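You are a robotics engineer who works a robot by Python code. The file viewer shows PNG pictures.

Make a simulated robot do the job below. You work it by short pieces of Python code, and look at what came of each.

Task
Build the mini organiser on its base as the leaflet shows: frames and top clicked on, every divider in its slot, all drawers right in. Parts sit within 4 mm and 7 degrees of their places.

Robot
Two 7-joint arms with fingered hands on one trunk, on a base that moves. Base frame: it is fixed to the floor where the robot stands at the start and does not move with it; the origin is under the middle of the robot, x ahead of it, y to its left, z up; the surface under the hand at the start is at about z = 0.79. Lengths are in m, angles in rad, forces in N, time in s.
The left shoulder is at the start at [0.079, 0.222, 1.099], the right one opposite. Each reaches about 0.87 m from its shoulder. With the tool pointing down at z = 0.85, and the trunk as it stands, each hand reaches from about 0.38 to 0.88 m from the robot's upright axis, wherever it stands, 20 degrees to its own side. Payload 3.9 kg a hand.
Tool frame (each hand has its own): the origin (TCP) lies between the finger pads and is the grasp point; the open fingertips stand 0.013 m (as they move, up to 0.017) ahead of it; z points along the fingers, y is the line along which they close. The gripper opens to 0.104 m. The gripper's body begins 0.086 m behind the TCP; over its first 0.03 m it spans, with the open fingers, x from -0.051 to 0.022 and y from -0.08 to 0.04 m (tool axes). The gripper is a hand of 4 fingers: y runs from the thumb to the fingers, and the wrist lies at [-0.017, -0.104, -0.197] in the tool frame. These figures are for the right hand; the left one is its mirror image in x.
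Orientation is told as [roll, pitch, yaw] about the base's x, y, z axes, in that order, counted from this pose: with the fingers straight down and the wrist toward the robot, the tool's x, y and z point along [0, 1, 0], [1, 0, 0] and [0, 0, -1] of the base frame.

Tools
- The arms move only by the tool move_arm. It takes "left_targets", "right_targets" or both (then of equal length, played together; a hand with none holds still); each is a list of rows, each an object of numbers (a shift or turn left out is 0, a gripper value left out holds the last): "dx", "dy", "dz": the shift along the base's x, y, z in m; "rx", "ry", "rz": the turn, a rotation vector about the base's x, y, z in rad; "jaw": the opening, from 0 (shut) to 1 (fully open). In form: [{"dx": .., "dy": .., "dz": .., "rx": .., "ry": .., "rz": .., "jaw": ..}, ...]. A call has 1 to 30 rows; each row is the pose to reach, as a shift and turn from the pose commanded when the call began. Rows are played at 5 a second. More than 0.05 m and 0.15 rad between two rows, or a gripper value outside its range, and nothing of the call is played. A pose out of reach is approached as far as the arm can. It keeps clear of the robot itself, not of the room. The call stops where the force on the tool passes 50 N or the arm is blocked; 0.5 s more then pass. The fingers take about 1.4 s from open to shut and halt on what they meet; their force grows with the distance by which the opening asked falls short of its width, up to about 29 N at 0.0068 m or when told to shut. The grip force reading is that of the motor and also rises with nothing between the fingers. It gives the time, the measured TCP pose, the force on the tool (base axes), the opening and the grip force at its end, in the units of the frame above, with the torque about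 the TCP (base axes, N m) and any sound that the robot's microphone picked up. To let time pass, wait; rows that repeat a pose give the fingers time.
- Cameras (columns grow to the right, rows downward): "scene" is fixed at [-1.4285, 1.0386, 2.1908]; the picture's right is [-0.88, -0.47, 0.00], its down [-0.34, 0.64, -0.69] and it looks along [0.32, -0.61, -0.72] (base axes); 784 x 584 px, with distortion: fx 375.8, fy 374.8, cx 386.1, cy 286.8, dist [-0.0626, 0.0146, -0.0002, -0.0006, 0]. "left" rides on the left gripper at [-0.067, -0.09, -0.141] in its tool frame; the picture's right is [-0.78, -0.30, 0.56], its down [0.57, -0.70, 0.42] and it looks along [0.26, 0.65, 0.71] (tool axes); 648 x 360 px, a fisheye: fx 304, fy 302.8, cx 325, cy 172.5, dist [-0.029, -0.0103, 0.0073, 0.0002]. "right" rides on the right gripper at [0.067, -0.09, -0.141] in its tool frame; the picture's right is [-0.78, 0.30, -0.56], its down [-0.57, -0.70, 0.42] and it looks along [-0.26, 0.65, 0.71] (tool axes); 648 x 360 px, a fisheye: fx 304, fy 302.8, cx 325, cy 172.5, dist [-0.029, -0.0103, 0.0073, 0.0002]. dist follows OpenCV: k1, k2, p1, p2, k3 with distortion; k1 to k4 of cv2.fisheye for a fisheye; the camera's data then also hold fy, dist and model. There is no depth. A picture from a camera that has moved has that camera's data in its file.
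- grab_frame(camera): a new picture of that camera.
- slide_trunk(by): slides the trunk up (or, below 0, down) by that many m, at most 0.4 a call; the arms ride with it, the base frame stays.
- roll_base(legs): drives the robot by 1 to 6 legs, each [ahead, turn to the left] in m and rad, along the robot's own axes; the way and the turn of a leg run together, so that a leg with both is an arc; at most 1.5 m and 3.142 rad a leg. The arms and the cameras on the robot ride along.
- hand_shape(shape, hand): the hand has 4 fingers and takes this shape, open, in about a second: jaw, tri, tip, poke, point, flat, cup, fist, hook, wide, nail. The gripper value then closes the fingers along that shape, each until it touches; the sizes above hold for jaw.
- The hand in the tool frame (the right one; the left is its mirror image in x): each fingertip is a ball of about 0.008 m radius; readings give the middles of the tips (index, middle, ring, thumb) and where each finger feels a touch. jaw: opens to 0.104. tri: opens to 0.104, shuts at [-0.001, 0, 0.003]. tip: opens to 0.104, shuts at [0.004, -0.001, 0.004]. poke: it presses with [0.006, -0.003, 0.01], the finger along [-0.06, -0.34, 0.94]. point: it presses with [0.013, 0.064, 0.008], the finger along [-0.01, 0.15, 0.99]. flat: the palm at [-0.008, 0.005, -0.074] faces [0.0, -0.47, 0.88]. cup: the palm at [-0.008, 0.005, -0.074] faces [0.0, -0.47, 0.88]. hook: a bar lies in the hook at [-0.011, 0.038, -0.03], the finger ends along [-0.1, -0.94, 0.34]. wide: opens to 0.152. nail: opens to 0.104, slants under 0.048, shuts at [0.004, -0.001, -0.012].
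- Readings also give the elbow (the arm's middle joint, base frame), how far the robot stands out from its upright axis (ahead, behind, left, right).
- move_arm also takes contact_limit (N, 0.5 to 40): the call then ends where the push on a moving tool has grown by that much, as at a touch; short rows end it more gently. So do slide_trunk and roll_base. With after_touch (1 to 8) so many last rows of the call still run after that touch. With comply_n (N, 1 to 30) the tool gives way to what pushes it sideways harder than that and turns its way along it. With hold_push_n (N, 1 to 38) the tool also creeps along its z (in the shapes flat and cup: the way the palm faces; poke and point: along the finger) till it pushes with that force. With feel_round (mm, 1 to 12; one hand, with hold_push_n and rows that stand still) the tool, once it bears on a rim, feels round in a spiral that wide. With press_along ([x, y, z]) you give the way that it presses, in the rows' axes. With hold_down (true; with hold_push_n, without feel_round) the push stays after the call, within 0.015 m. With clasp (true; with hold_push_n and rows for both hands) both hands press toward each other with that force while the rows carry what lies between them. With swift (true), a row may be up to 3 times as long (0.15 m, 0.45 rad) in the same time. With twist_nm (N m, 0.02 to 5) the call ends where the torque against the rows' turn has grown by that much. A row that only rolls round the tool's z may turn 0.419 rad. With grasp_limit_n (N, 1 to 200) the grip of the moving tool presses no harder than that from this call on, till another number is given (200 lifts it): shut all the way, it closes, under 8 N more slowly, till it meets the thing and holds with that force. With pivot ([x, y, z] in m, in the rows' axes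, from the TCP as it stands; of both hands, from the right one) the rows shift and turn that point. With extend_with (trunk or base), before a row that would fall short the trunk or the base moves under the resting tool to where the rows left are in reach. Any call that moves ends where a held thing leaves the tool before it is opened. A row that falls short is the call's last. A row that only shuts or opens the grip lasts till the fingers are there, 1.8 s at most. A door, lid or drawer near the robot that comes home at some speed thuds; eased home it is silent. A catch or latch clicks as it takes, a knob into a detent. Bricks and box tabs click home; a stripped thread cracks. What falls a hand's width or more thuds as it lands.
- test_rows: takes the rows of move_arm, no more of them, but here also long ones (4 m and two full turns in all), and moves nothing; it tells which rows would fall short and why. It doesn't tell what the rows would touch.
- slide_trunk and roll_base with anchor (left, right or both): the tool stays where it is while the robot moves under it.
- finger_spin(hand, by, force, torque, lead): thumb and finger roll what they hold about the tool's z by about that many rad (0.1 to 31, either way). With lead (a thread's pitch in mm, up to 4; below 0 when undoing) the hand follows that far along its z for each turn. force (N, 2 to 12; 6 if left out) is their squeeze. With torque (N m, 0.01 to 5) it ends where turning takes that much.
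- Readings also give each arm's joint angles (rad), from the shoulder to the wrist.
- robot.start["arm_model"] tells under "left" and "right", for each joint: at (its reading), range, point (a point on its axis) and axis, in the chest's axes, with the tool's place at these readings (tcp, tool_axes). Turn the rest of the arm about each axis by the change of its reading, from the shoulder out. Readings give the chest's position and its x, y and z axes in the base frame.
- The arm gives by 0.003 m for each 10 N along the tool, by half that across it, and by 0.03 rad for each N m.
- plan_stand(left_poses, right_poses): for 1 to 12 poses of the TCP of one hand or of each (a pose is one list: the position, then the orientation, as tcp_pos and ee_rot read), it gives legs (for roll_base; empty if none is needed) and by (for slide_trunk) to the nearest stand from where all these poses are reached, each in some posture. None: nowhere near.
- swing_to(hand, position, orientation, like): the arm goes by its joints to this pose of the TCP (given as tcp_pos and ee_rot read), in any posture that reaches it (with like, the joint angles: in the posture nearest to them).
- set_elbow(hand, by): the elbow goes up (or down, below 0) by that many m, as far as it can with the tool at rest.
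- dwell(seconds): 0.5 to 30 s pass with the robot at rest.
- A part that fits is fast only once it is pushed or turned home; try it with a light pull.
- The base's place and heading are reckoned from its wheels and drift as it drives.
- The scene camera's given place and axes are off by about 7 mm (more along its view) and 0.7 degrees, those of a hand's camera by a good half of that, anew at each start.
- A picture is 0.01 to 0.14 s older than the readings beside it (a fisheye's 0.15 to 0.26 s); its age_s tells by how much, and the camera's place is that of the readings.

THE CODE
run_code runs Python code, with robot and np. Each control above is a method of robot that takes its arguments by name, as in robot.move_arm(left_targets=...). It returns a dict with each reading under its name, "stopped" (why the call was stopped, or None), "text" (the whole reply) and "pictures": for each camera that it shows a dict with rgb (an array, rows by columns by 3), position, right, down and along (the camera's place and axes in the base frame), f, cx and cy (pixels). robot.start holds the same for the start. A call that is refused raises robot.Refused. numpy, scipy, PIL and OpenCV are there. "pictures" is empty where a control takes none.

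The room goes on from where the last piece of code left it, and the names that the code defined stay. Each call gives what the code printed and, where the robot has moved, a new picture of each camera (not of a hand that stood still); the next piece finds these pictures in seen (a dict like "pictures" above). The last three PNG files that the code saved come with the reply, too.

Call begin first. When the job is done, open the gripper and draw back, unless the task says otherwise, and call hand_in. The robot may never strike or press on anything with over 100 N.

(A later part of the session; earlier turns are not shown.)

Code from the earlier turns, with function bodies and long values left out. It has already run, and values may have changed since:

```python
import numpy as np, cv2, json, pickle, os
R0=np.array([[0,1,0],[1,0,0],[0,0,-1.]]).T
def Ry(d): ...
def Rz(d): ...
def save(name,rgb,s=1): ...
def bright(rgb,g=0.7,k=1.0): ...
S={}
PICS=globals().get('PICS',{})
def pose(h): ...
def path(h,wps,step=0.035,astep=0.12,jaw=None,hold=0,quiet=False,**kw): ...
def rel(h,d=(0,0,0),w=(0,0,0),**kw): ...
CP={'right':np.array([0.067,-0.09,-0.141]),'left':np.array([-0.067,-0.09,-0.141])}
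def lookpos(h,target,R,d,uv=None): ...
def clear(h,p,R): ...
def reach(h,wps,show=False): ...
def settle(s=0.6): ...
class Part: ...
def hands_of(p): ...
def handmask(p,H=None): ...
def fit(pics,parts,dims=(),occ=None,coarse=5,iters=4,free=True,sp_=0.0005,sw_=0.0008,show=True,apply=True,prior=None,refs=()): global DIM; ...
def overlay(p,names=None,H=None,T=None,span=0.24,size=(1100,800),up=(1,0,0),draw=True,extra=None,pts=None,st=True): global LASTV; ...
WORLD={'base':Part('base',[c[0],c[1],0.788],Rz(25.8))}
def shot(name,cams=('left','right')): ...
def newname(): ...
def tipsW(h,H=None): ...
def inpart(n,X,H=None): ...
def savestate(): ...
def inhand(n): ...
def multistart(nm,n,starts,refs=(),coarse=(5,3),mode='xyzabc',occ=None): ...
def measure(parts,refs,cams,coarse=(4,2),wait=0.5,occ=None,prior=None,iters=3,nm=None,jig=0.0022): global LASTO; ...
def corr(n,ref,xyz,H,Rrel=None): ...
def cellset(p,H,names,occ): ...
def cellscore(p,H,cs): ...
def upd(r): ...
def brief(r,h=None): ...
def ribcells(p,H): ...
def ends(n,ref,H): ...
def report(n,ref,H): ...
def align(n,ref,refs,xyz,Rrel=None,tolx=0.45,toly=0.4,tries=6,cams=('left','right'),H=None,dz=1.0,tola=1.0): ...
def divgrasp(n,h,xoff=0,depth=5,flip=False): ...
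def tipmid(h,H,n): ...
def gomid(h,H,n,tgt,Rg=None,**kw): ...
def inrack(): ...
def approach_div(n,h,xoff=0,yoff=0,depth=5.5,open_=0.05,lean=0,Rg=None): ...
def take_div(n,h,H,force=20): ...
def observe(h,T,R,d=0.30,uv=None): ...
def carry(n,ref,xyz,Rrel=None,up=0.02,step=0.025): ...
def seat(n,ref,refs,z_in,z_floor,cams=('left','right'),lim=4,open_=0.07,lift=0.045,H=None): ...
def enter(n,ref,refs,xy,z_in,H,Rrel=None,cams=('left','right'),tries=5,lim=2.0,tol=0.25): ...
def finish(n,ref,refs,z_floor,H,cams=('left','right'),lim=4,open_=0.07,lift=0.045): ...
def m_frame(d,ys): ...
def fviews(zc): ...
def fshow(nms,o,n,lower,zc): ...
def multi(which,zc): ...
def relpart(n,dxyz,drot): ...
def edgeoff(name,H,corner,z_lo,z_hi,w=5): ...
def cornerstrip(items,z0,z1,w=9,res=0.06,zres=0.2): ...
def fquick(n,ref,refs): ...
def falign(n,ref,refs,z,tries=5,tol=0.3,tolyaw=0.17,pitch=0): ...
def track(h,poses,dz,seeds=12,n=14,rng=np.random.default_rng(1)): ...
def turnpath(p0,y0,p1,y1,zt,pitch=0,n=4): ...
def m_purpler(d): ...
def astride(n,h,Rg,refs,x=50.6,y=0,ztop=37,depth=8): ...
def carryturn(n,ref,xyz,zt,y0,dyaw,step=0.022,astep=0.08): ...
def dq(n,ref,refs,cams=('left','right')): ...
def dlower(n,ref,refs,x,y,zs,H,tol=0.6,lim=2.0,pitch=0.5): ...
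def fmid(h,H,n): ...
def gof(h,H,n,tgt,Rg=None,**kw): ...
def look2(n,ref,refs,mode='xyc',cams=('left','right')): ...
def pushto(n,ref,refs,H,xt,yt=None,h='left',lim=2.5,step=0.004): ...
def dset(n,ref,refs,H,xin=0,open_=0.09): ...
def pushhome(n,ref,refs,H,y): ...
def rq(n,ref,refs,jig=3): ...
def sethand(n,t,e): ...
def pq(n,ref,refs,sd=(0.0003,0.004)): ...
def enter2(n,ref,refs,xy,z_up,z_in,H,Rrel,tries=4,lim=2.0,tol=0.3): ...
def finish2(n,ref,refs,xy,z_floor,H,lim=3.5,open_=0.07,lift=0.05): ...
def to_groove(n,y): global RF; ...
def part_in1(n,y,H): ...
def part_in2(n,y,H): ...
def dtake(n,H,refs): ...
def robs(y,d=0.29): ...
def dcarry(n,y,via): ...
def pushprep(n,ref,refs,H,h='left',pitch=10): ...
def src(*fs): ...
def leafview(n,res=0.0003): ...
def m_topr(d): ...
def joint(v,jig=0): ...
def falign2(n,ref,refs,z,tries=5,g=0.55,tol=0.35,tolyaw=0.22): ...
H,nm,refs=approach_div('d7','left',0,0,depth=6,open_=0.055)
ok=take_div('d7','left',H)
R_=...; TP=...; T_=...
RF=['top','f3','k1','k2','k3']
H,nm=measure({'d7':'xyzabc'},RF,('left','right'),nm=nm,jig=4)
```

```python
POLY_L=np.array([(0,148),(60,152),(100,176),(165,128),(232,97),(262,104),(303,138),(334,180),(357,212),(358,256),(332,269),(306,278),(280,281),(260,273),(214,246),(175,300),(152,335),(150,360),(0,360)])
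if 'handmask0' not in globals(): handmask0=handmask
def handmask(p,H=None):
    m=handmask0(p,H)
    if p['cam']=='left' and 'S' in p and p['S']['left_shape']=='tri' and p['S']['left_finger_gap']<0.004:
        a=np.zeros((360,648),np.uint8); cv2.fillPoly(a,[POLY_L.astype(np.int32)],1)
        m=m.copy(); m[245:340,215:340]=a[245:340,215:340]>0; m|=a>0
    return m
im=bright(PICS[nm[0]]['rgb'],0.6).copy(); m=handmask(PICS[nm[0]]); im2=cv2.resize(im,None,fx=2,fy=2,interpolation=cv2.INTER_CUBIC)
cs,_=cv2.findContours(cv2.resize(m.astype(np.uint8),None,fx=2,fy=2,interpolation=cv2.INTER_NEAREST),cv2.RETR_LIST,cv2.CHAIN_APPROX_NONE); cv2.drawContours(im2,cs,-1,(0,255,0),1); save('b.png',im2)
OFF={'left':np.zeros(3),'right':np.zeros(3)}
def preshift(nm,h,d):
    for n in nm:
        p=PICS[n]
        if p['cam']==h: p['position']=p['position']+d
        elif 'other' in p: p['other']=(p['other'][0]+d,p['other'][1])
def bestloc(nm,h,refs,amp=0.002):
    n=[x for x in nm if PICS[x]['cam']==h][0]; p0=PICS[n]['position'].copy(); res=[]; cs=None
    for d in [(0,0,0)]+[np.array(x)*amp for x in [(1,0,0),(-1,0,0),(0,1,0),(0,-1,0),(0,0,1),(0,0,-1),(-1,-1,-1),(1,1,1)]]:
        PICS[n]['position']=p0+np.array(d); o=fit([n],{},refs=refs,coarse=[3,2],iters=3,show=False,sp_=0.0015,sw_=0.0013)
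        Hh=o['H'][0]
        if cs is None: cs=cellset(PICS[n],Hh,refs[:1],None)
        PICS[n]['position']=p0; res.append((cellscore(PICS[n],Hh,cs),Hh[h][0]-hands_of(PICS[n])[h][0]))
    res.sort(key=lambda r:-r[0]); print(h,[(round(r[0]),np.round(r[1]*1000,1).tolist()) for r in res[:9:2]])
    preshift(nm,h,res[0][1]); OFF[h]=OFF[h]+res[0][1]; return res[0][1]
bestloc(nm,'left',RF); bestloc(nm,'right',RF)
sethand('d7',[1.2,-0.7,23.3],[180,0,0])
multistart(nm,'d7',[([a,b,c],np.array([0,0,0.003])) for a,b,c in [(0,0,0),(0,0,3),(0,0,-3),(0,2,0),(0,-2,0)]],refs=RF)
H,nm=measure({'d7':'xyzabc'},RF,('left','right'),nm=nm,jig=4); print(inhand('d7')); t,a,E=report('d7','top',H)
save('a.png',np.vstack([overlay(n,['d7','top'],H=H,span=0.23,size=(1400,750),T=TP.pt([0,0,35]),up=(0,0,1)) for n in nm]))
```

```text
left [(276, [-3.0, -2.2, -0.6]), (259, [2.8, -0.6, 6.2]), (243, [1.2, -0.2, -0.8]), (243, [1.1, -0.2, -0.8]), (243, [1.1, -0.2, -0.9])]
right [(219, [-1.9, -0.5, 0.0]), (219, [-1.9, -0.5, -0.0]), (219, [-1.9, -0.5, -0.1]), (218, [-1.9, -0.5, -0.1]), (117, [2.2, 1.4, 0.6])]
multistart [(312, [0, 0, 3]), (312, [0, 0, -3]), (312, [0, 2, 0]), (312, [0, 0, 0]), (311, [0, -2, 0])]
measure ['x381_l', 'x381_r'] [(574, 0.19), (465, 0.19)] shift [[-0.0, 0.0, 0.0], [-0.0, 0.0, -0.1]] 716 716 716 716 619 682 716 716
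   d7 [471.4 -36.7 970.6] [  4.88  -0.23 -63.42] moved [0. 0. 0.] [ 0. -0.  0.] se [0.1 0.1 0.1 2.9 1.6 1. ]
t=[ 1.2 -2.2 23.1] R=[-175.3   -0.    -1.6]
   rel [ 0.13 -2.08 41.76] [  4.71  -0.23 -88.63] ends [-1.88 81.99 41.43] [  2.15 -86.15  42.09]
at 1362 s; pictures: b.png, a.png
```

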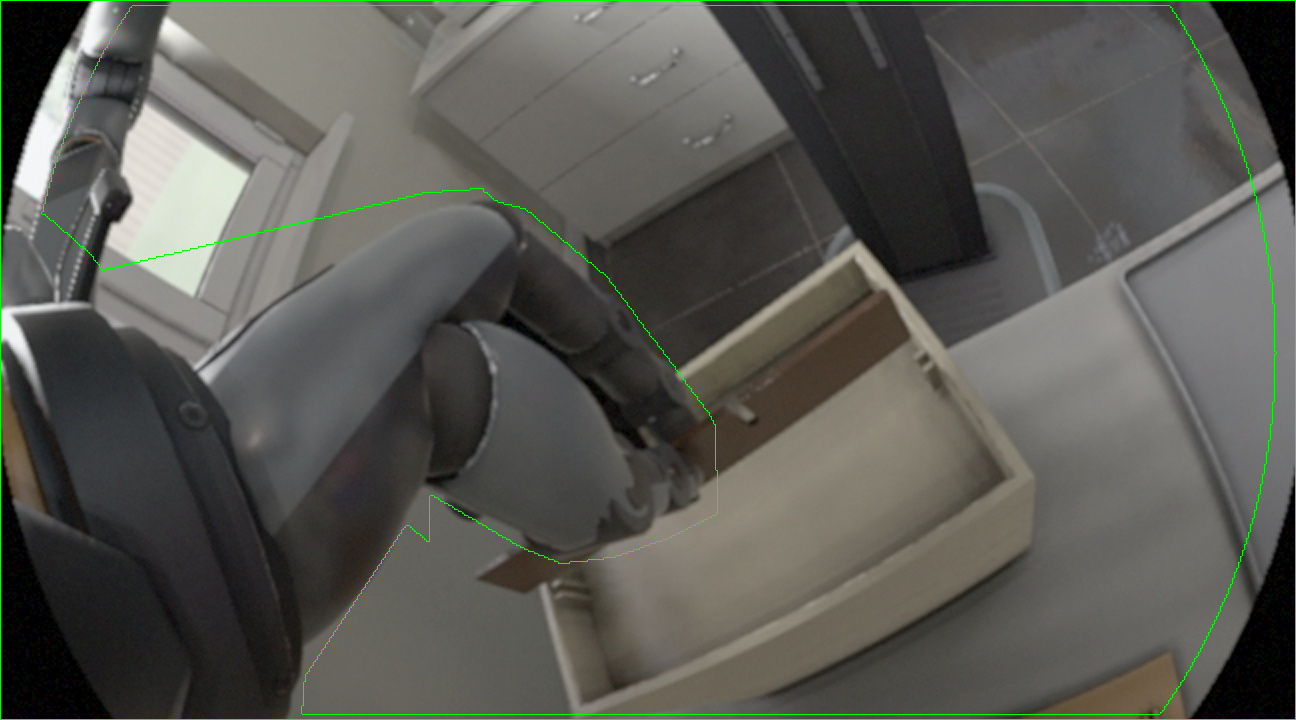

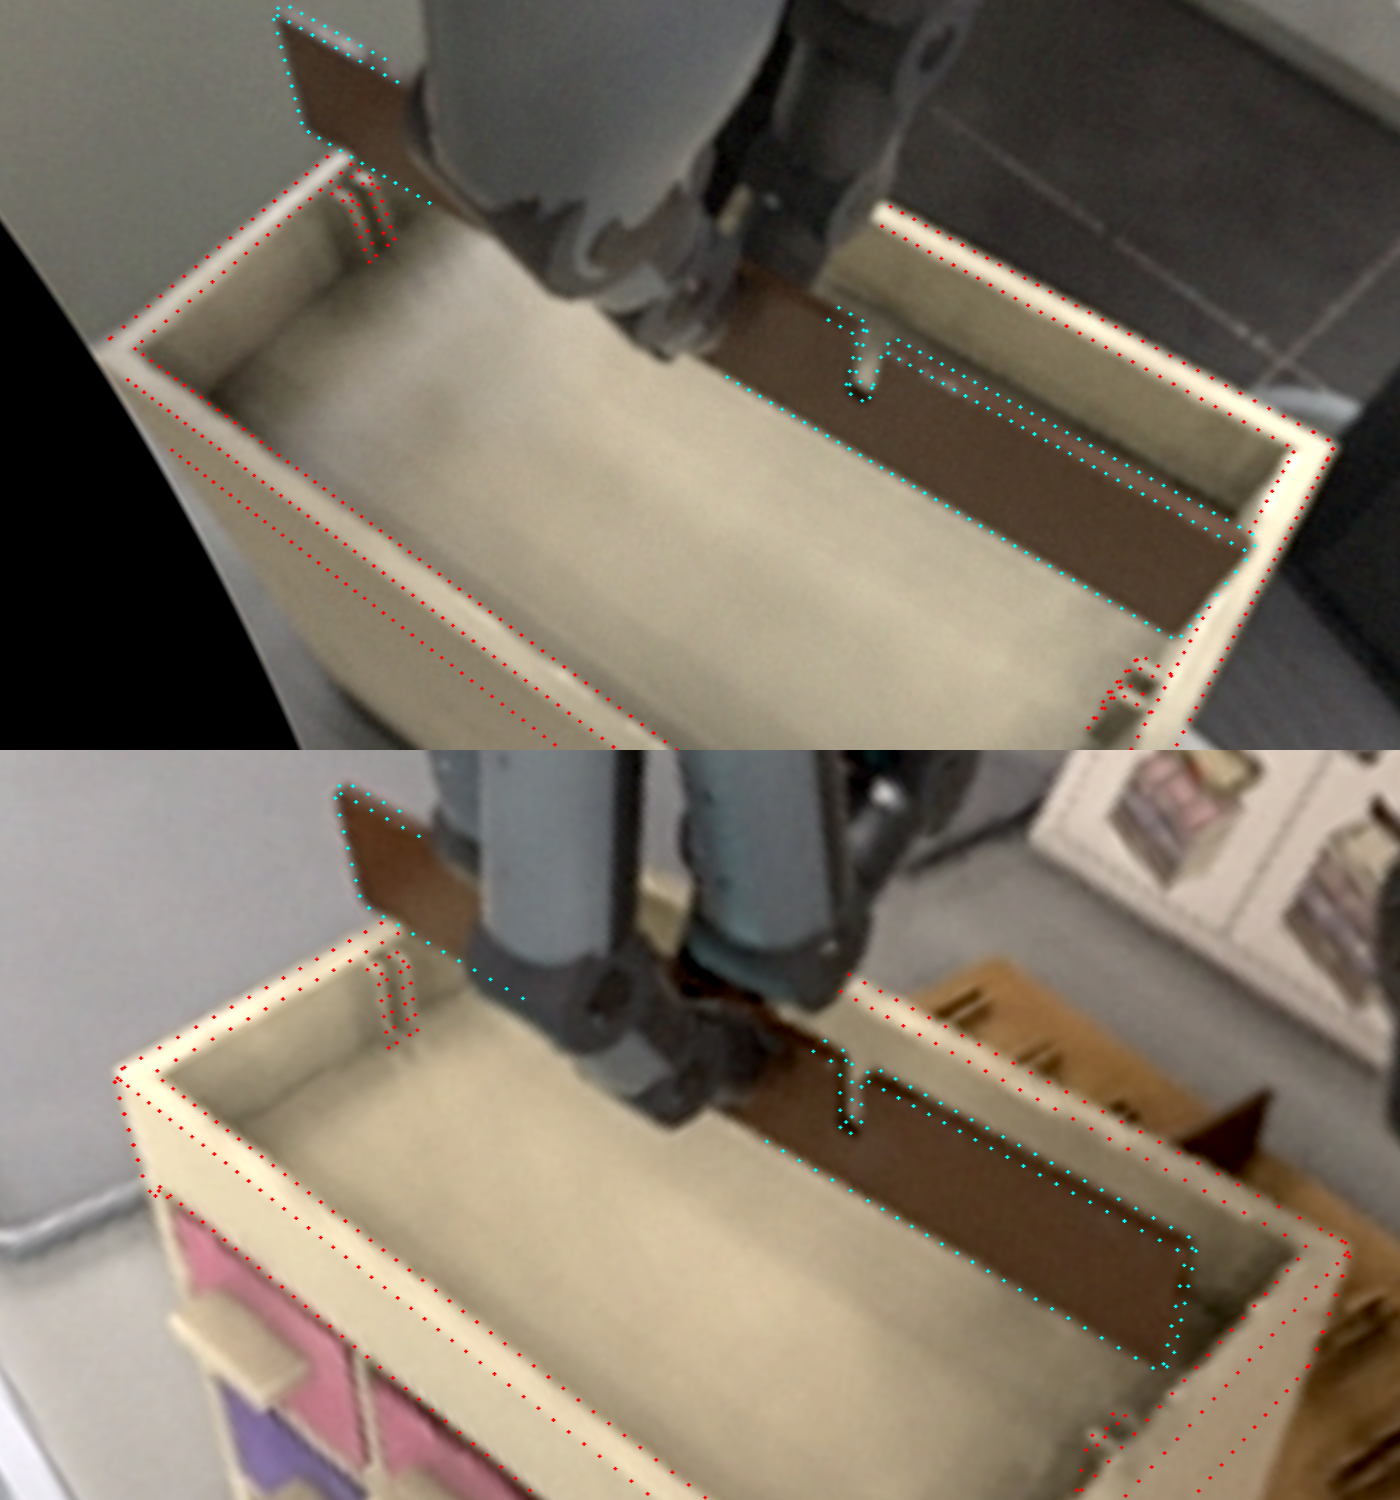

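```python
if 'shot0' not in globals(): shot0=shot
def shot(name,cams=('left','right')):
    nm=shot0(name,cams)
    for h in('left','right'): preshift(nm,h,OFF[h])
    return nm
print(OFF)
RR=Rz(-90)
d,w=corr('d7','top',[0,0,32],H,RR); print(d,np.degrees(w)); rel('left',d,w,step=0.005,astep=0.03,hold=1,contact_limit=2.5)
H,nm,t,a,E=pq('d7','top',RF,sd=(0.0005,0.008))
for k in range(4):
    if np.abs(E[:,0]).max()<0.35 and abs(t[1])<0.35: break
    d,w=corr('d7','top',[0,0,31],H,RR); rel('left',d*0.7,w*0.7,hold=1,quiet=True); H,nm,t,a,E=pq('d7','top',RF)
def endviews(nm,H,n='d7',ref='top',pts=([0,82,28],[0,-82,28]),span=0.04):
    return np.vstack([np.hstack([overlay(x,[n,ref],H=H,size=(390,390),span=span,T=WORLD[ref].pt(P),up=(0,0,1),draw=dr) for P in pts for dr in(False,True)]) for x in nm])
save('a.png',endviews(nm,H))
```

```text
{'left': array([-0.003 , -0.0022, -0.0006]), 'right': array([-0.0019, -0.0005,  0.    ])}
[ 0.0008  0.0026 -0.0096] [-1.8515  4.3392 -1.3825]
t=1363.5 | l p=[470.2, -31.7, 985.1] rpy=[0.2, -5.0, -156.5] F=[-0.6, 0.7, -0.4] gap=0.0 gf=19.6 | touch [[-6, 2, 3], [11, 1, 3], None, [0, -2, 3]]
measure ['x382_l', 'x382_r'] [(539, 0.17), (465, 0.2)] shift [[0.7, 1.0, -0.1], [0.6, 0.3, -0.7]] 694 694 696 694
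   d7 [469.2 -34.8 962.4] [ -0.18  -0.08 -64.77] moved [-0.  -0.  -0.1] [-0.1 -0.1  0. ] se [0.1 0.1 0.1 2.9 1.6 1.1]
    t=[ 1.2 -2.2 23. ] R=[-175.4   -0.1   -1.6] F [-0.2, 0.5, -0.5]   rel [-0.99  0.58 33.52] [ -0.34  -0.08 -89.98] ends [-1.02 84.67 33.4 ] [ -0.96 -83.51  33.64]
measure ['x383_l', 'x383_r'] [(562, 0.21), (464, 0.2)] shift [[0.2, 0.8, -0.7], [0.6, 0.2, -0.7]] 697 697 699 698
   d7 [470.3 -35.2 961.2] [  0.04  -0.05 -64.82] moved [ 0.  -0.1 -0.2] [-0.3  0.1 -0. ] se [0.1 0.1 0.1 2.5 1.6 1. ]
    t=[ 1.2 -2.3 22.8] R=[-175.7   -0.    -1.6] F [-0.6, -0.7, 0.4]   rel [-0.21 -0.31 32.31] [ -0.12  -0.05 -90.02] ends [-0.17 83.78 32.23] [ -0.24 -84.4   32.39]
at 1365 s; pictures: scene, left, a.png
```

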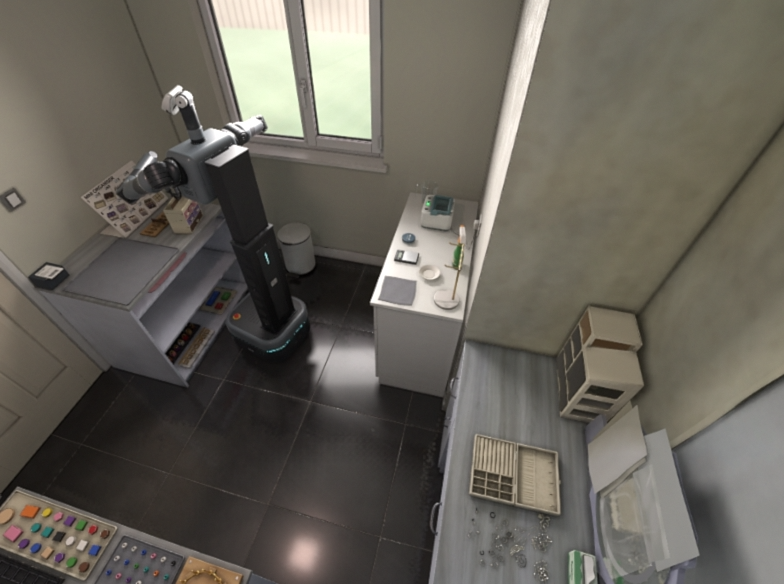

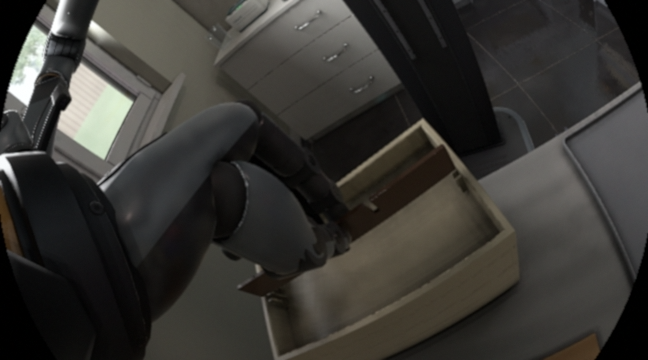

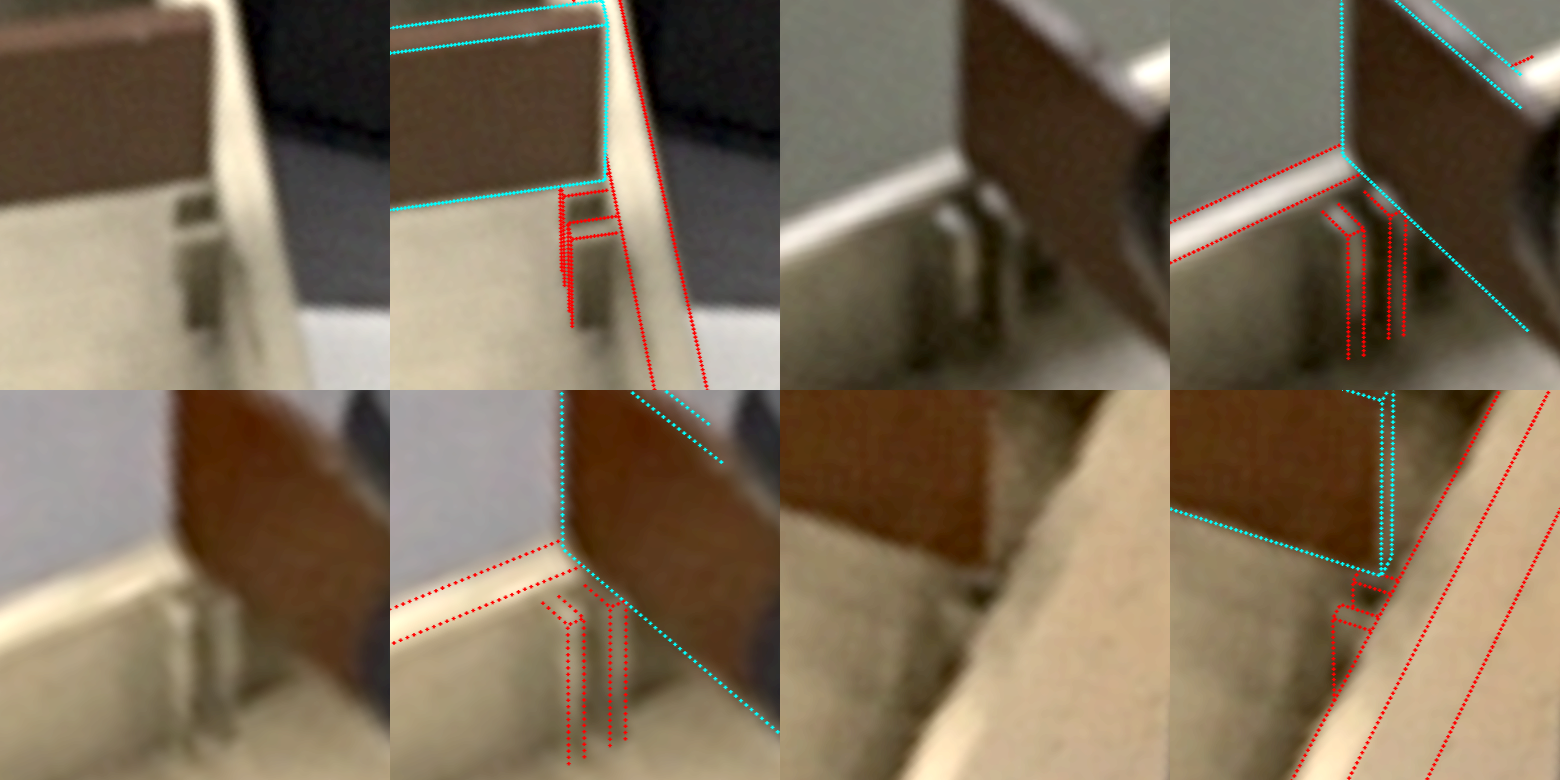

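```python
ok,H,nm2=enter2('d7','top',RF,[0,0],30.5,19.5,H,RR,tries=3,lim=2.0,tol=0.33)
print(ok); nm=nm2 or nm
save('a.png',endviews(nm,H,pts=([0,82,22],[0,-82,22])))
```

```text
measure ['x384_l', 'x384_r'] [(587, 0.21), (442, 0.2)] shift [[-0.2, 0.4, -0.6], [0.7, 0.0, -0.5]] 751 743 751 743
   d7 [470.6 -35.2 948.1] [  0.07  -0.16 -64.85] moved [ 0.  -0.1 -0.1] [-0.1  0.   0. ] se [0.1 0.1 0.1 3.  1.5 1.1]
    t=[ 1.2 -2.4 22.7] R=[-175.8   -0.    -1.6] F [0.3, -0.5, 0.2]   rel [-0.04 -0.42 19.26] [ -0.09  -0.16 -90.05] ends [ 0.04 83.67 19.03] [ -0.12 -84.52  19.49]
True
at 1367 s; pictures: scene, left, a.png
```

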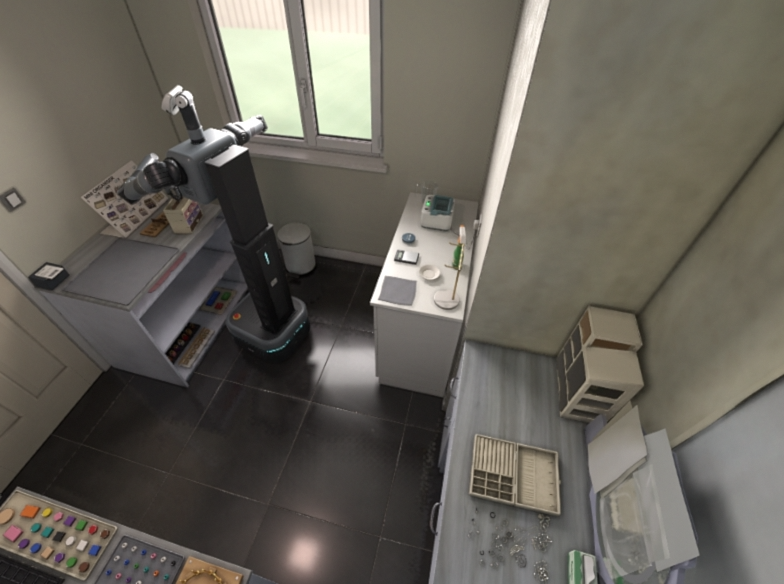

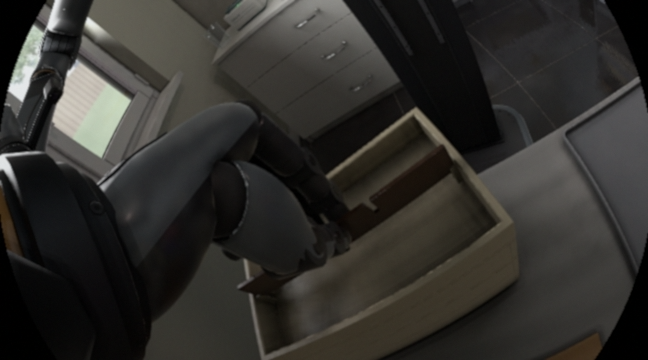

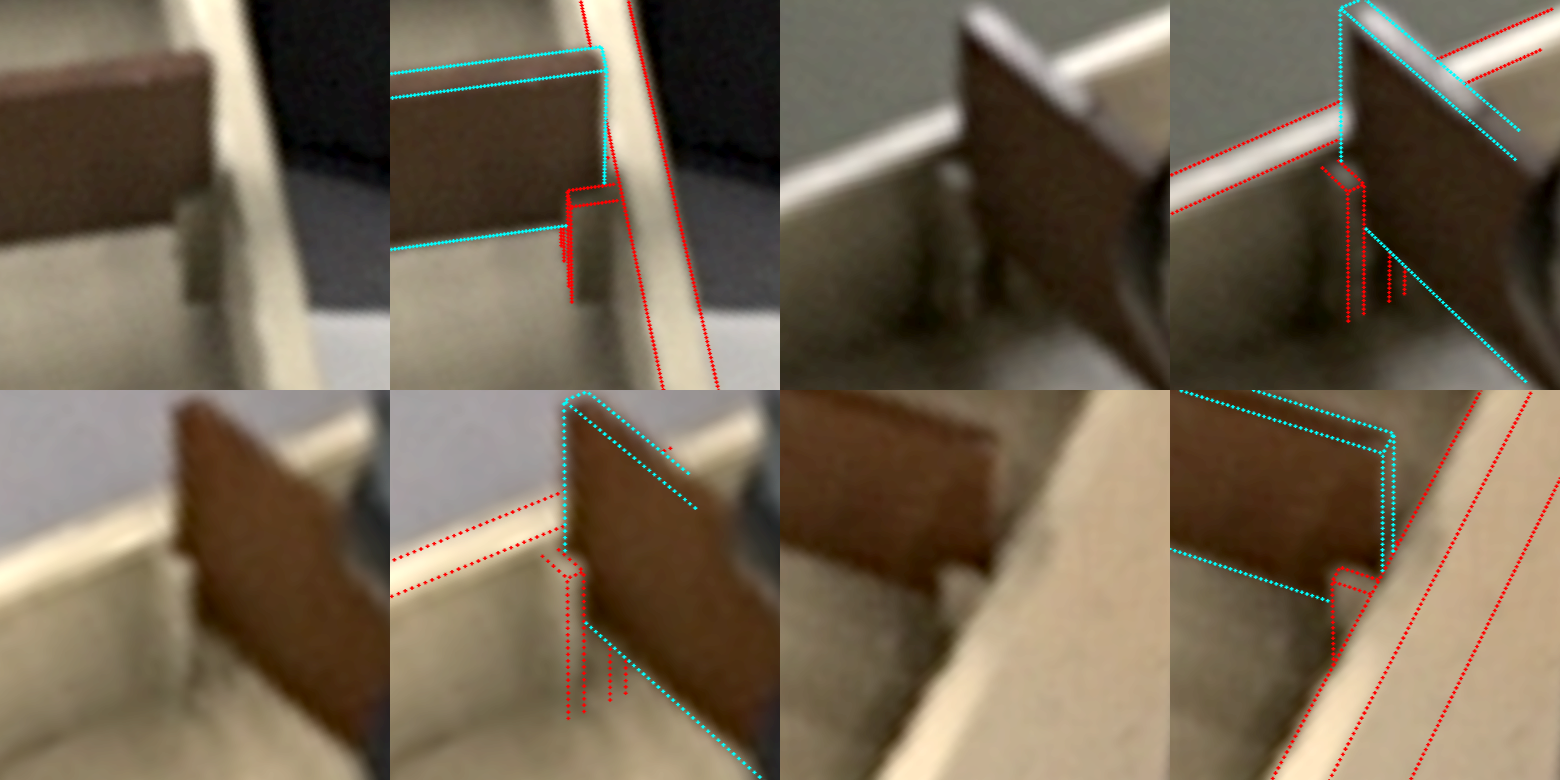

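```python
ok,H,nm=finish2('d7','top',RF,[0,0],7.0,H,lim=3.5,open_=0.06,lift=0.05); print(ok)
if ok:
    H,nm=measure({'d7':'xyzabc'},RF,('left','right'),jig=2,coarse=(2,)); t,a,E=report('d7','top',H)
save('a.png',np.vstack([overlay(n,['d7','top'],H=H,span=0.23,size=(1400,750),T=TP.pt([0,0,25]),up=(0,0,1)) for n in nm]))
```

```text
t=1368.6 | STOP: stopped in row 5 (left hand): the force on the tool changed by as much as was asked; the commanded pose now li | l p=[472.0, -30.9, 960.2] rpy=[0.0, -4.5, -156.5] F=[-0.2, -0.2, 0.5] gap=0.0 gf=19.8 | touch [[-7, 1, 3], [11, 1, 3], None, [0, -2, 3]]
measure ['x385_l', 'x385_r'] [(567, 0.19), (412, 0.2)] shift [[0.0, 0.4, -0.9], [0.7, -0.1, -0.4]] 690 681 681 673
   d7 [470.2 -34.9 935.6] [ -0.1   -0.19 -64.94] moved [-0.1  0.1  0. ] [-0.1 -0.   0.1] se [0.2 0.2 0.2 9.2 3.  2. ]
    t=[ 1.1 -2.3 22.8] R=[-175.9   -0.    -1.5] F [0.8, 0.3, -0.1]   rel [-0.22  0.01  6.72] [ -0.26  -0.19 -90.14] ends [-0.01 84.1   6.44] [ -0.43 -84.08   7.  ]
t=1372.8 | l p=[471.6, -31.2, 1010.7] rpy=[0.1, -4.5, -156.4] F=[0.0, 0.3, -0.3] gap=6.9 gf=0.0
True
measure ['x386_l', 'x386_r'] [(456, 0.19), (450, 0.18)] shift [[-0.6, 0.2, -1.7], [0.6, -0.2, -0.3]] 690 690 690 690 678 686
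   d7 [469.3 -35.4 935.5] [ -3.43  -0.13 -64.92] moved [-0.9 -0.5 -0.1] [-1.4  3.   0. ] se [ 1.4  1.2  0.2 30.1 63.9  1.6]
   rel [-1.26 -0.04  6.62] [ -3.6   -0.13 -90.13] ends [-1.07 84.05  6.42] [ -1.45 -84.13   6.81]
at 1373 s; pictures: scene, left, a.png
```

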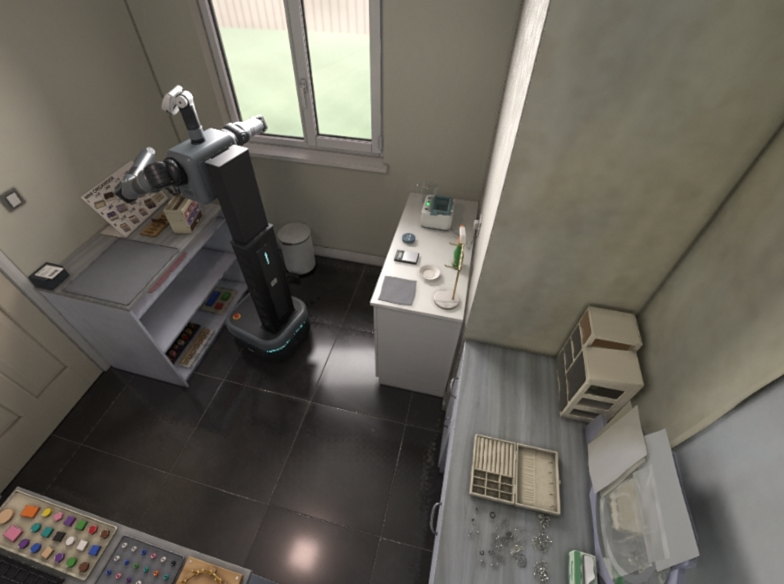

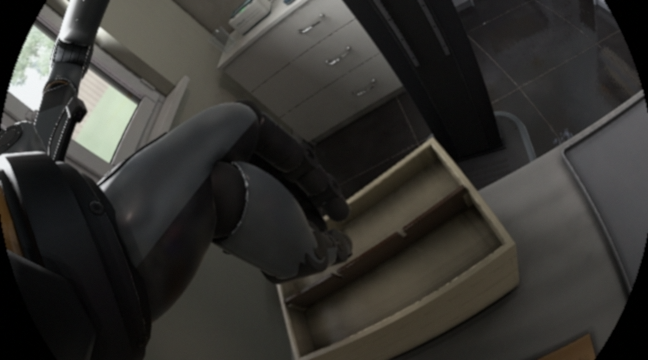

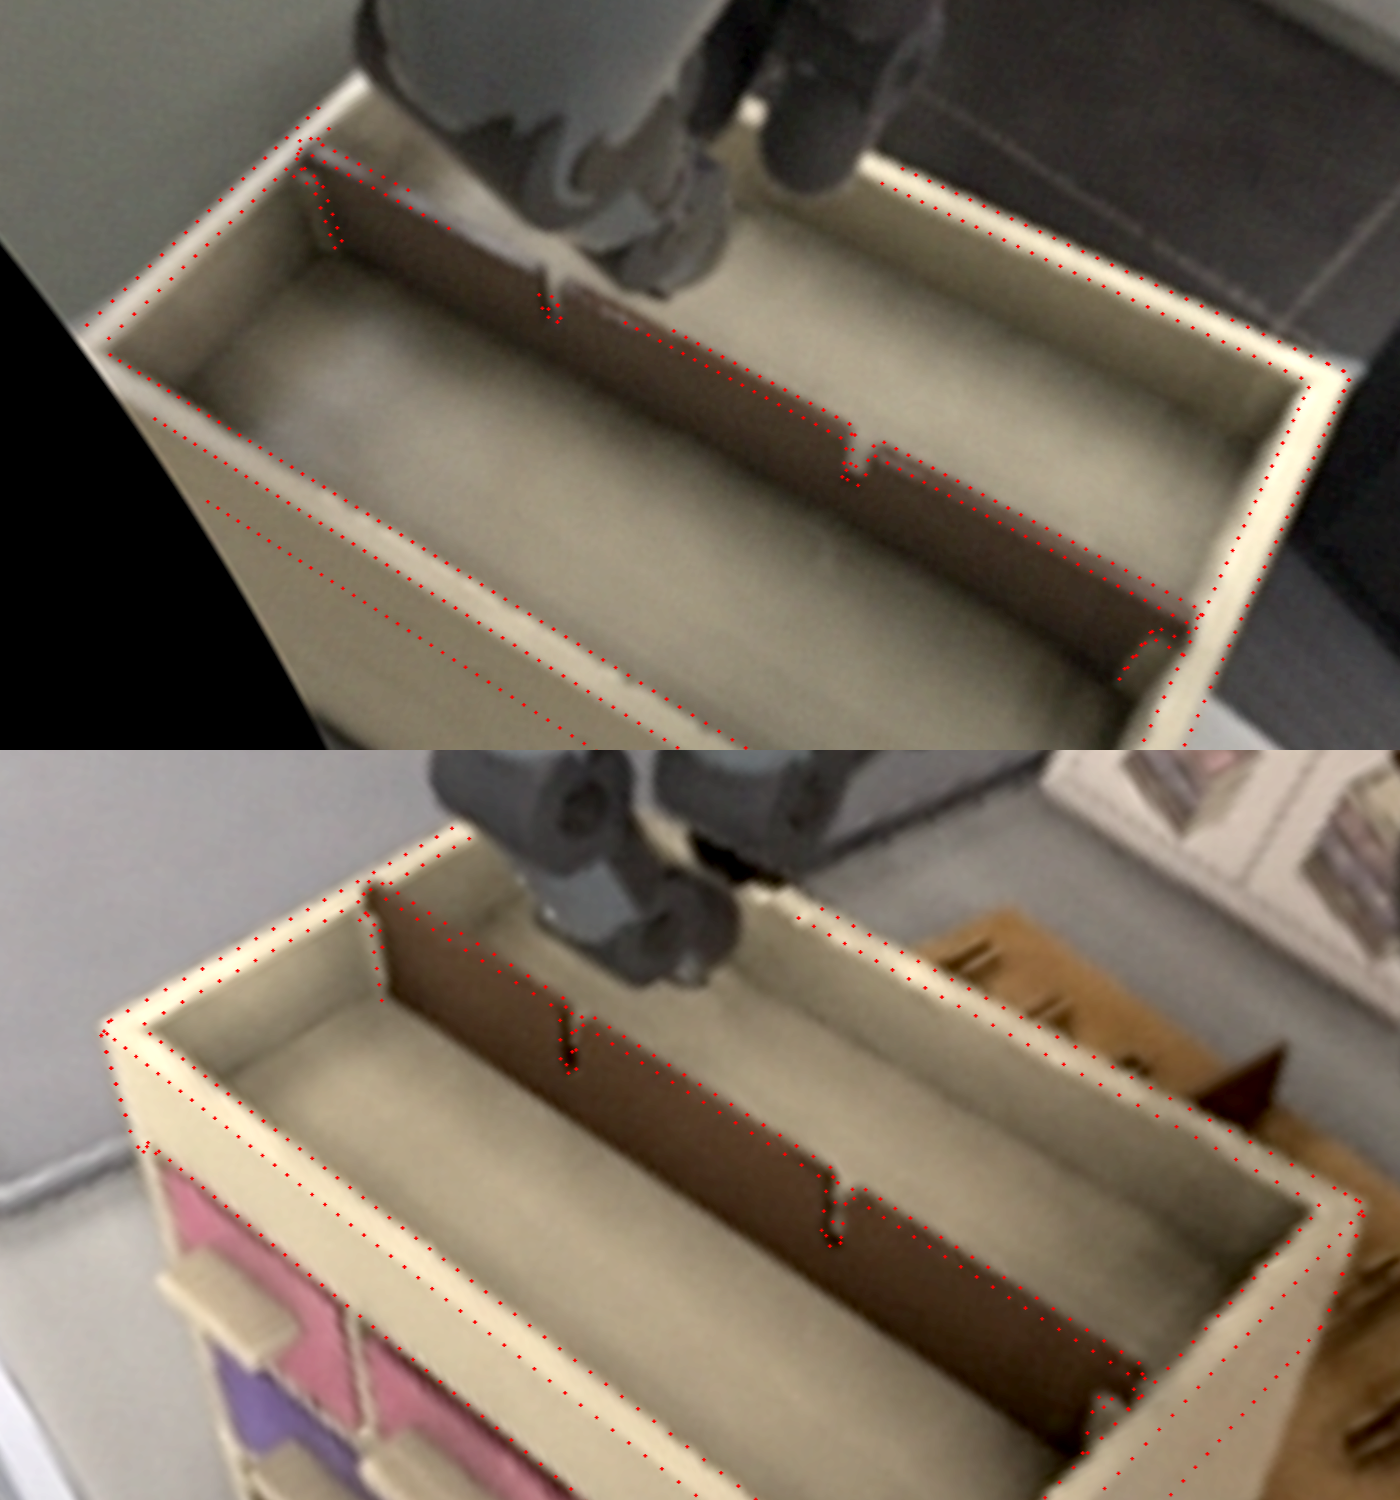

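```python
WORLD['d7']=Part('bl',TP.pt([0,0,6.7]),TP.R@Rz(-90)); savestate()
OFF_STACK={k:v.copy() for k,v in OFF.items()}; OFF['left']=np.zeros(3); OFF['right']=np.zeros(3)
wr=[(np.array([0.44,-0.27,1.06]),Rz(55)@Ry(-15)@R0)]
if reach('right',wr): path('right',wr,hold=1,quiet=True)
p0,Rn=pose('left'); wps=[(p0+[0,0,0.03],Rn),([0.58,0.08,1.04],Rz(-76)@R0)]; assert reach('left',wps); path('left',wps,hold=1)
r=upd(robot.slide_trunk(by=float(1.096+0.12-S['chest position'][2]),anchor='both')); brief(r); print(S['chest position'],S['left_joint angles'],S['right_joint angles'])
pg,Rg=divgrasp('d4','left',24); print(pg,[clear('left',pg+[0,0,z],Rg) for z in(0,0.1,0.2)])
assert clear('left',pg,Rg)[0]>0.03
H,nm,refs=approach_div('d4','left',24,0,depth=6,open_=0.055)
print(refs,np.round(inpart('d4',tipsW('left',H)),1))
save('a.png',overlay(nm,['d4','rack'],H=H,span=0.2,size=(1000,700)))
```

```text
t=1378.0 | l p=[578.3, 79.4, 1038.0] rpy=[0.1, -0.3, -76.1] F=[0.4, -0.7, -0.4] gap=6.9 gf=0.0
t=1380.4 | l p=[579.0, 79.4, 1037.9] rpy=[0.1, -0.1, -76.3] F=[-0.3, 0.7, 0.2] gap=6.9 gf=0.0 | r p=[439.2, -270.4, 1061.1] rpy=[-0.1, -15.0, 55.1] F=[0.1, 0.5, -1.2] gap=7.3 gf=0.1
[0.0002, -0.0006, 1.2183] [0.948, 0.902, -0.684, 1.81, 1.574, -1.283, -0.391] [-0.744, 1.637, 0.524, 2.021, -0.721, 0.75, 2.011]
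[0.6632 0.0553 0.8236] [(np.float64(0.04074103957788097), np.float64(0.8115788655686791)), (np.float64(0.08763233916750511), np.float64(0.9115788655686791)), (np.float64(0.13452363875712925), np.float64(1.011578865568679))]
locate x387_l 370 rms 0.16 shift [ 1.1 -1.  -0.8] [ 0.03 -0.01  0.08] 488 488
locate x388_l 494 rms 0.15 shift [ 0.7  0.3 -0.9] [ 0.06 -0.06  0.05] 515 529
  mid [24.5872  1.3288 35.2714] gap 0.0069
locate x389_l 483 rms 0.13 shift [0.1 0.3 0.1] [0.02 0.04 0.03] 527 527
  mid [23.7195 -0.4042 35.2137] gap 0.0069
t=1388.2 | l p=[663.3, 55.3, 822.7] rpy=[-0.2, 0.2, -76.0] F=[-0.2, 0.2, 0.9] gap=6.9 gf=0.1
locate x390_l 504 rms 0.13 shift [-1.2 -1.4  0.4] [0.03 0.04 0.04] 535 535
  mid [23.5514 -0.5163 19.6841]
['d4', 'd10', 'rack'] [[ 14.5 -11.9  19.4]
 [ 33.8 -11.7  19. ]
 [ 52.8   6.2  77.6]
 [ 23.   10.8  20.2]]
at 1389 s; pictures: scene, right, left, a.png
```

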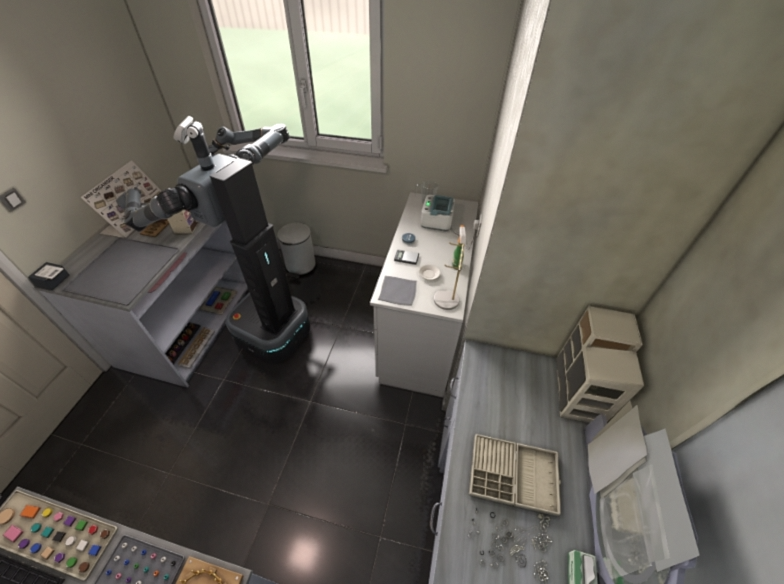

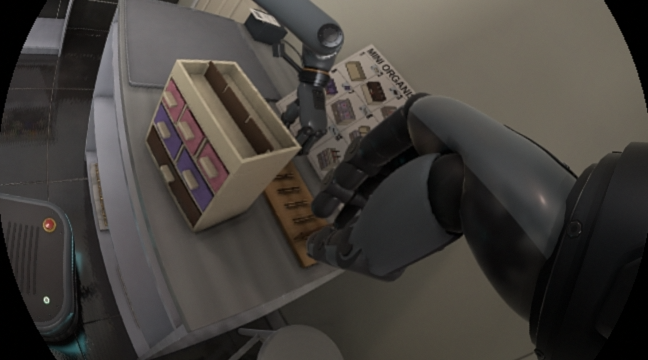

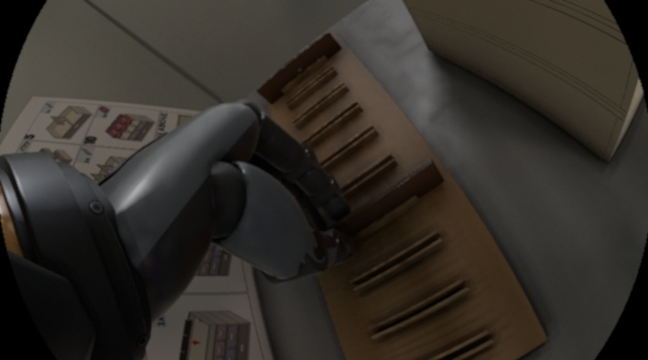

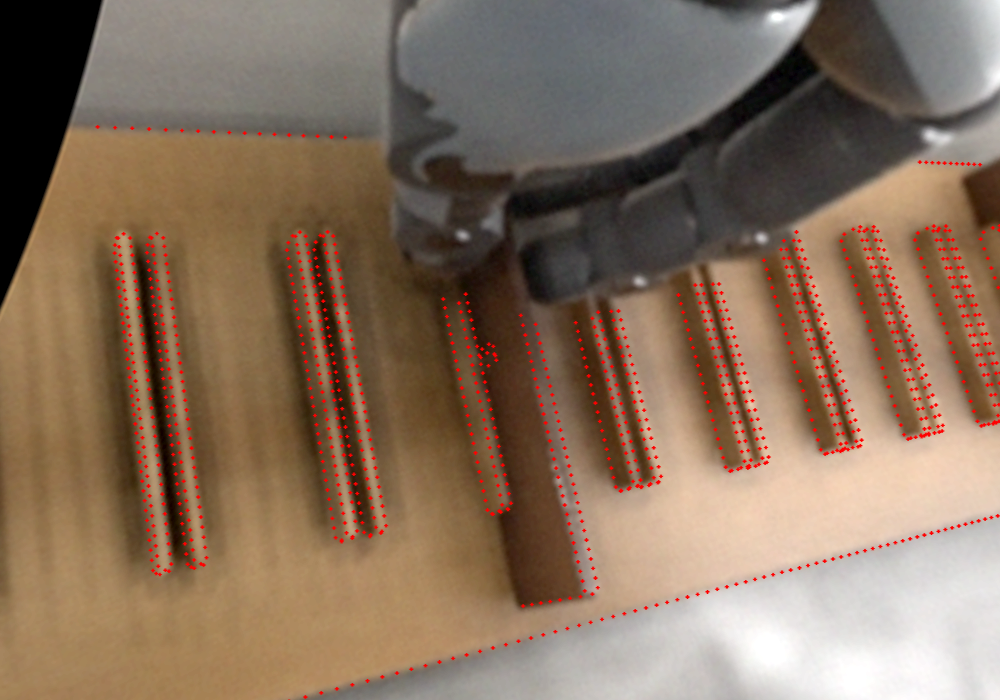

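```python
ok=take_div('d4','left',H); print(ok,inhand('d4'))
if ok:
    p0,Rn=pose('left'); wps=[(np.array([p0[0]-0.01,p0[1],1.0]),Rn),(np.array([0.58,0.05,1.035]),Rn)]; assert reach('left',wps); path('left',wps,step=0.025,hold=1)
    r=upd(robot.slide_trunk(by=0.10,anchor='both')); brief(r); print(S['chest position'],S['left_joint angles'],S['right_joint angles'])
    carry('d4','top',[0,29.7,47],None,up=0.03,step=0.02); print(S['left_joint angles'])
    T_=TP.pt([0,25,35])
    for yaw,pit in[(100,-8),(85,-12),(115,-10)]:
        R_=Rz(yaw)@Ry(pit)@R0; po=lookpos('right',T_,R_,0.29,(215,160)); print(yaw,po,inpart('top',po),inpart('top',po+R_@CP['right']),reach('right',[(po,R_)]))
```

```text
t=1390.2 | l p=[663.4, 55.4, 823.0] rpy=[-0.2, 0.2, -76.0] F=[0.06, 0.13, -0.18] gap=0.3 gf=9.9 | touch [[-8, 1, 3], [11, 2, 3], None, [1, -2, 3]]
t=1391.4 | l p=[661.9, 54.9, 837.1] rpy=[-0.2, 0.2, -76.0] F=[0.6, 0.2, -0.7] gap=0.3 gf=10.0 | touch [[-7, 0, 2], [11, 1, 3], None, [1, -2, 3]]
t=1393.2 | l p=[660.7, 56.6, 881.5] rpy=[-0.2, 0.2, -76.0] F=[0.32, -0.09, 0.05] gap=0.0 gf=19.8 | touch [[-7, 2, 5], [10, 1, 4], None, [1, -2, 3]]
True t=[-22.5  -1.   23.2] R=[179.8   0.3   0.3]
t=1395.8 | l p=[580.3, 49.8, 1036.0] rpy=[-0.2, 0.2, -76.0] F=[0.0, 0.3, 0.1] gap=0.0 gf=19.7 | touch [[-8, 2, 4], [11, 1, 3], None, [2, -1, 3]]
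t=1398.0 | l p=[580.4, 49.6, 1035.5] rpy=[-0.2, 0.2, -76.0] F=[1.3, 0.6, -0.2] gap=0.0 gf=19.7 | touch [[-6, 2, 4], [11, 1, 3], None, [1, -2, 3]] | r p=[439.1, -269.9, 1060.8] rpy=[-0.1, -15.0, 55.1] F=[-1.1, -0.8, 0.6] gap=7.3 gf=0.1
[0.0009, 0.0009, 1.3146] [0.866, 0.787, -0.826, 1.735, 1.424, -1.133, -0.424] [-0.522, 1.707, -0.005, 2.023, -0.515, 0.522, 1.653]
t=1400.3 | l p=[478.1, 0.0, 999.0] rpy=[0.0, -0.1, -65.1] F=[-0.4, -0.5, -1.6] gap=0.0 gf=19.8 | touch [[-8, 1, 4], [11, 1, 3], None, [1, -2, 2]]
[0.663, 0.815, -0.956, 2.119, 0.939, -1.047, 0.124]
100 [ 0.5539 -0.0742  1.0604] [ 59.1008 -71.1482 131.3494] [ -33.7891 -158.4104  257.0787] True
85 [ 0.5341 -0.103   1.0547] [ 28.9025 -88.7525 125.8053] [ -87.6879 -156.2409  243.7165] True
115 [ 0.5681 -0.0507  1.0576] [ 81.9617 -55.9686 128.5251] [  14.8081 -168.7047  250.3119] True
at 1400 s; pictures: scene, left
```

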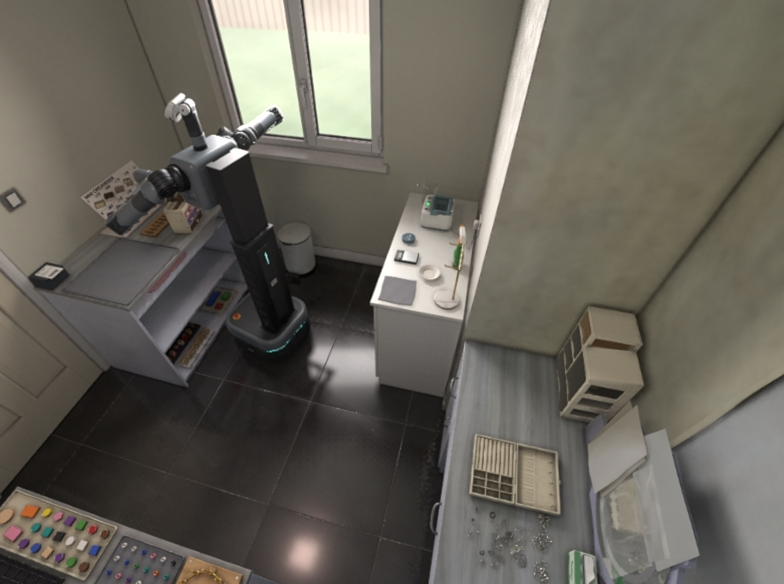

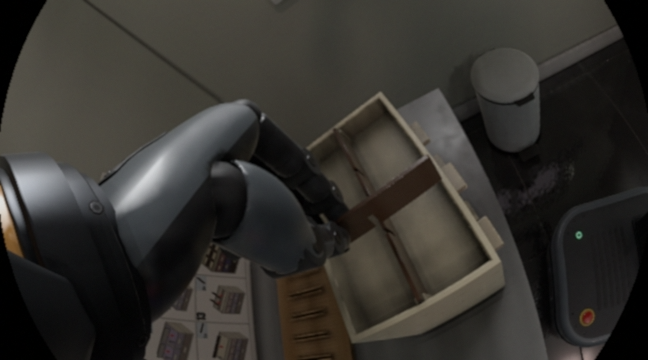

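```python
T_=TP.pt([0,15,35]); R_=Rz(70)@Ry(-20)@R0; po=lookpos('right',T_,R_,0.29,(215,160)); print(po,inpart('top',po),inpart('top',po+R_@CP['right']))
assert inpart('top',po)[1]<-100
observe('right',T_,R_,0.29); print(S['right_joint angles'])
RF=['top','d7','f3','k1','k2','k3']
settle(0.8); nm=shot(newname())
bestloc(nm,'left',RF); bestloc(nm,'right',RF)
multistart(nm,'d4',[([a,b,c],np.array([0,0,0.003])) for a,b,c in [(0,0,0),(0,0,3),(0,0,-3),(3,0,0),(-3,0,0)]],refs=RF)
H,nm=measure({'d4':'xyzabc'},RF,('left','right'),nm=nm,jig=4); print(inhand('d4')); t,a,E=report('d4','top',H)
save('a.png',np.vstack([overlay(n,['d4','d7','top'],H=H,span=0.2,size=(1400,780),T=TP.pt([0,25,40]),up=(0,0,1)) for n in nm]))
```

```text
[ 0.5083 -0.1393  1.0422] [  -9.9478 -110.6262  113.3562] [-150.8748 -156.2774  213.8878]
[0.49, 1.279, -0.824, 1.768, -0.878, 0.674, 1.861]
left [(283, [-1.5, -1.9, -0.9]), (283, [-1.5, -1.9, -0.9]), (283, [-1.5, -1.9, -0.9]), (260, [-3.6, 3.6, 4.0]), (206, [0.9, -0.8, -1.0])]
right [(243, [-2.0, -0.5, -0.5]), (243, [-2.0, -0.5, -0.5]), (243, [-2.0, -0.5, -0.5]), (242, [-2.0, -0.5, -0.6]), (142, [1.8, 1.1, 0.9])]
multistart [(189, [3, 0, 0]), (189, [0, 0, 0]), (189, [-3, 0, 0]), (189, [0, 0, 3]), (186, [0, 0, -3])]
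measure ['x391_l', 'x391_r'] [(519, 0.23), (516, 0.21)] shift [[0.0, -0.0, -0.0], [0.1, 0.2, -0.5]] 774 774 769 774 753 774 774 774
   d4 [456.9  -9.3 975.1] [-0.41 -1.51 27.47] moved [ 0. -0. -0.] [ 0.  0. -0.] se [0.1 0.1 0.2 4.4 4.2 3. ]
t=[-22.4  -1.3  23.3] R=[179.5   1.5  -2.4]
   rel [-1.28 28.86 46.29] [-0.41 -1.35  2.26] ends [-50.55  26.92  45.13] [47.99 30.81 47.45]
at 1403 s; pictures: scene, right, a.png
```

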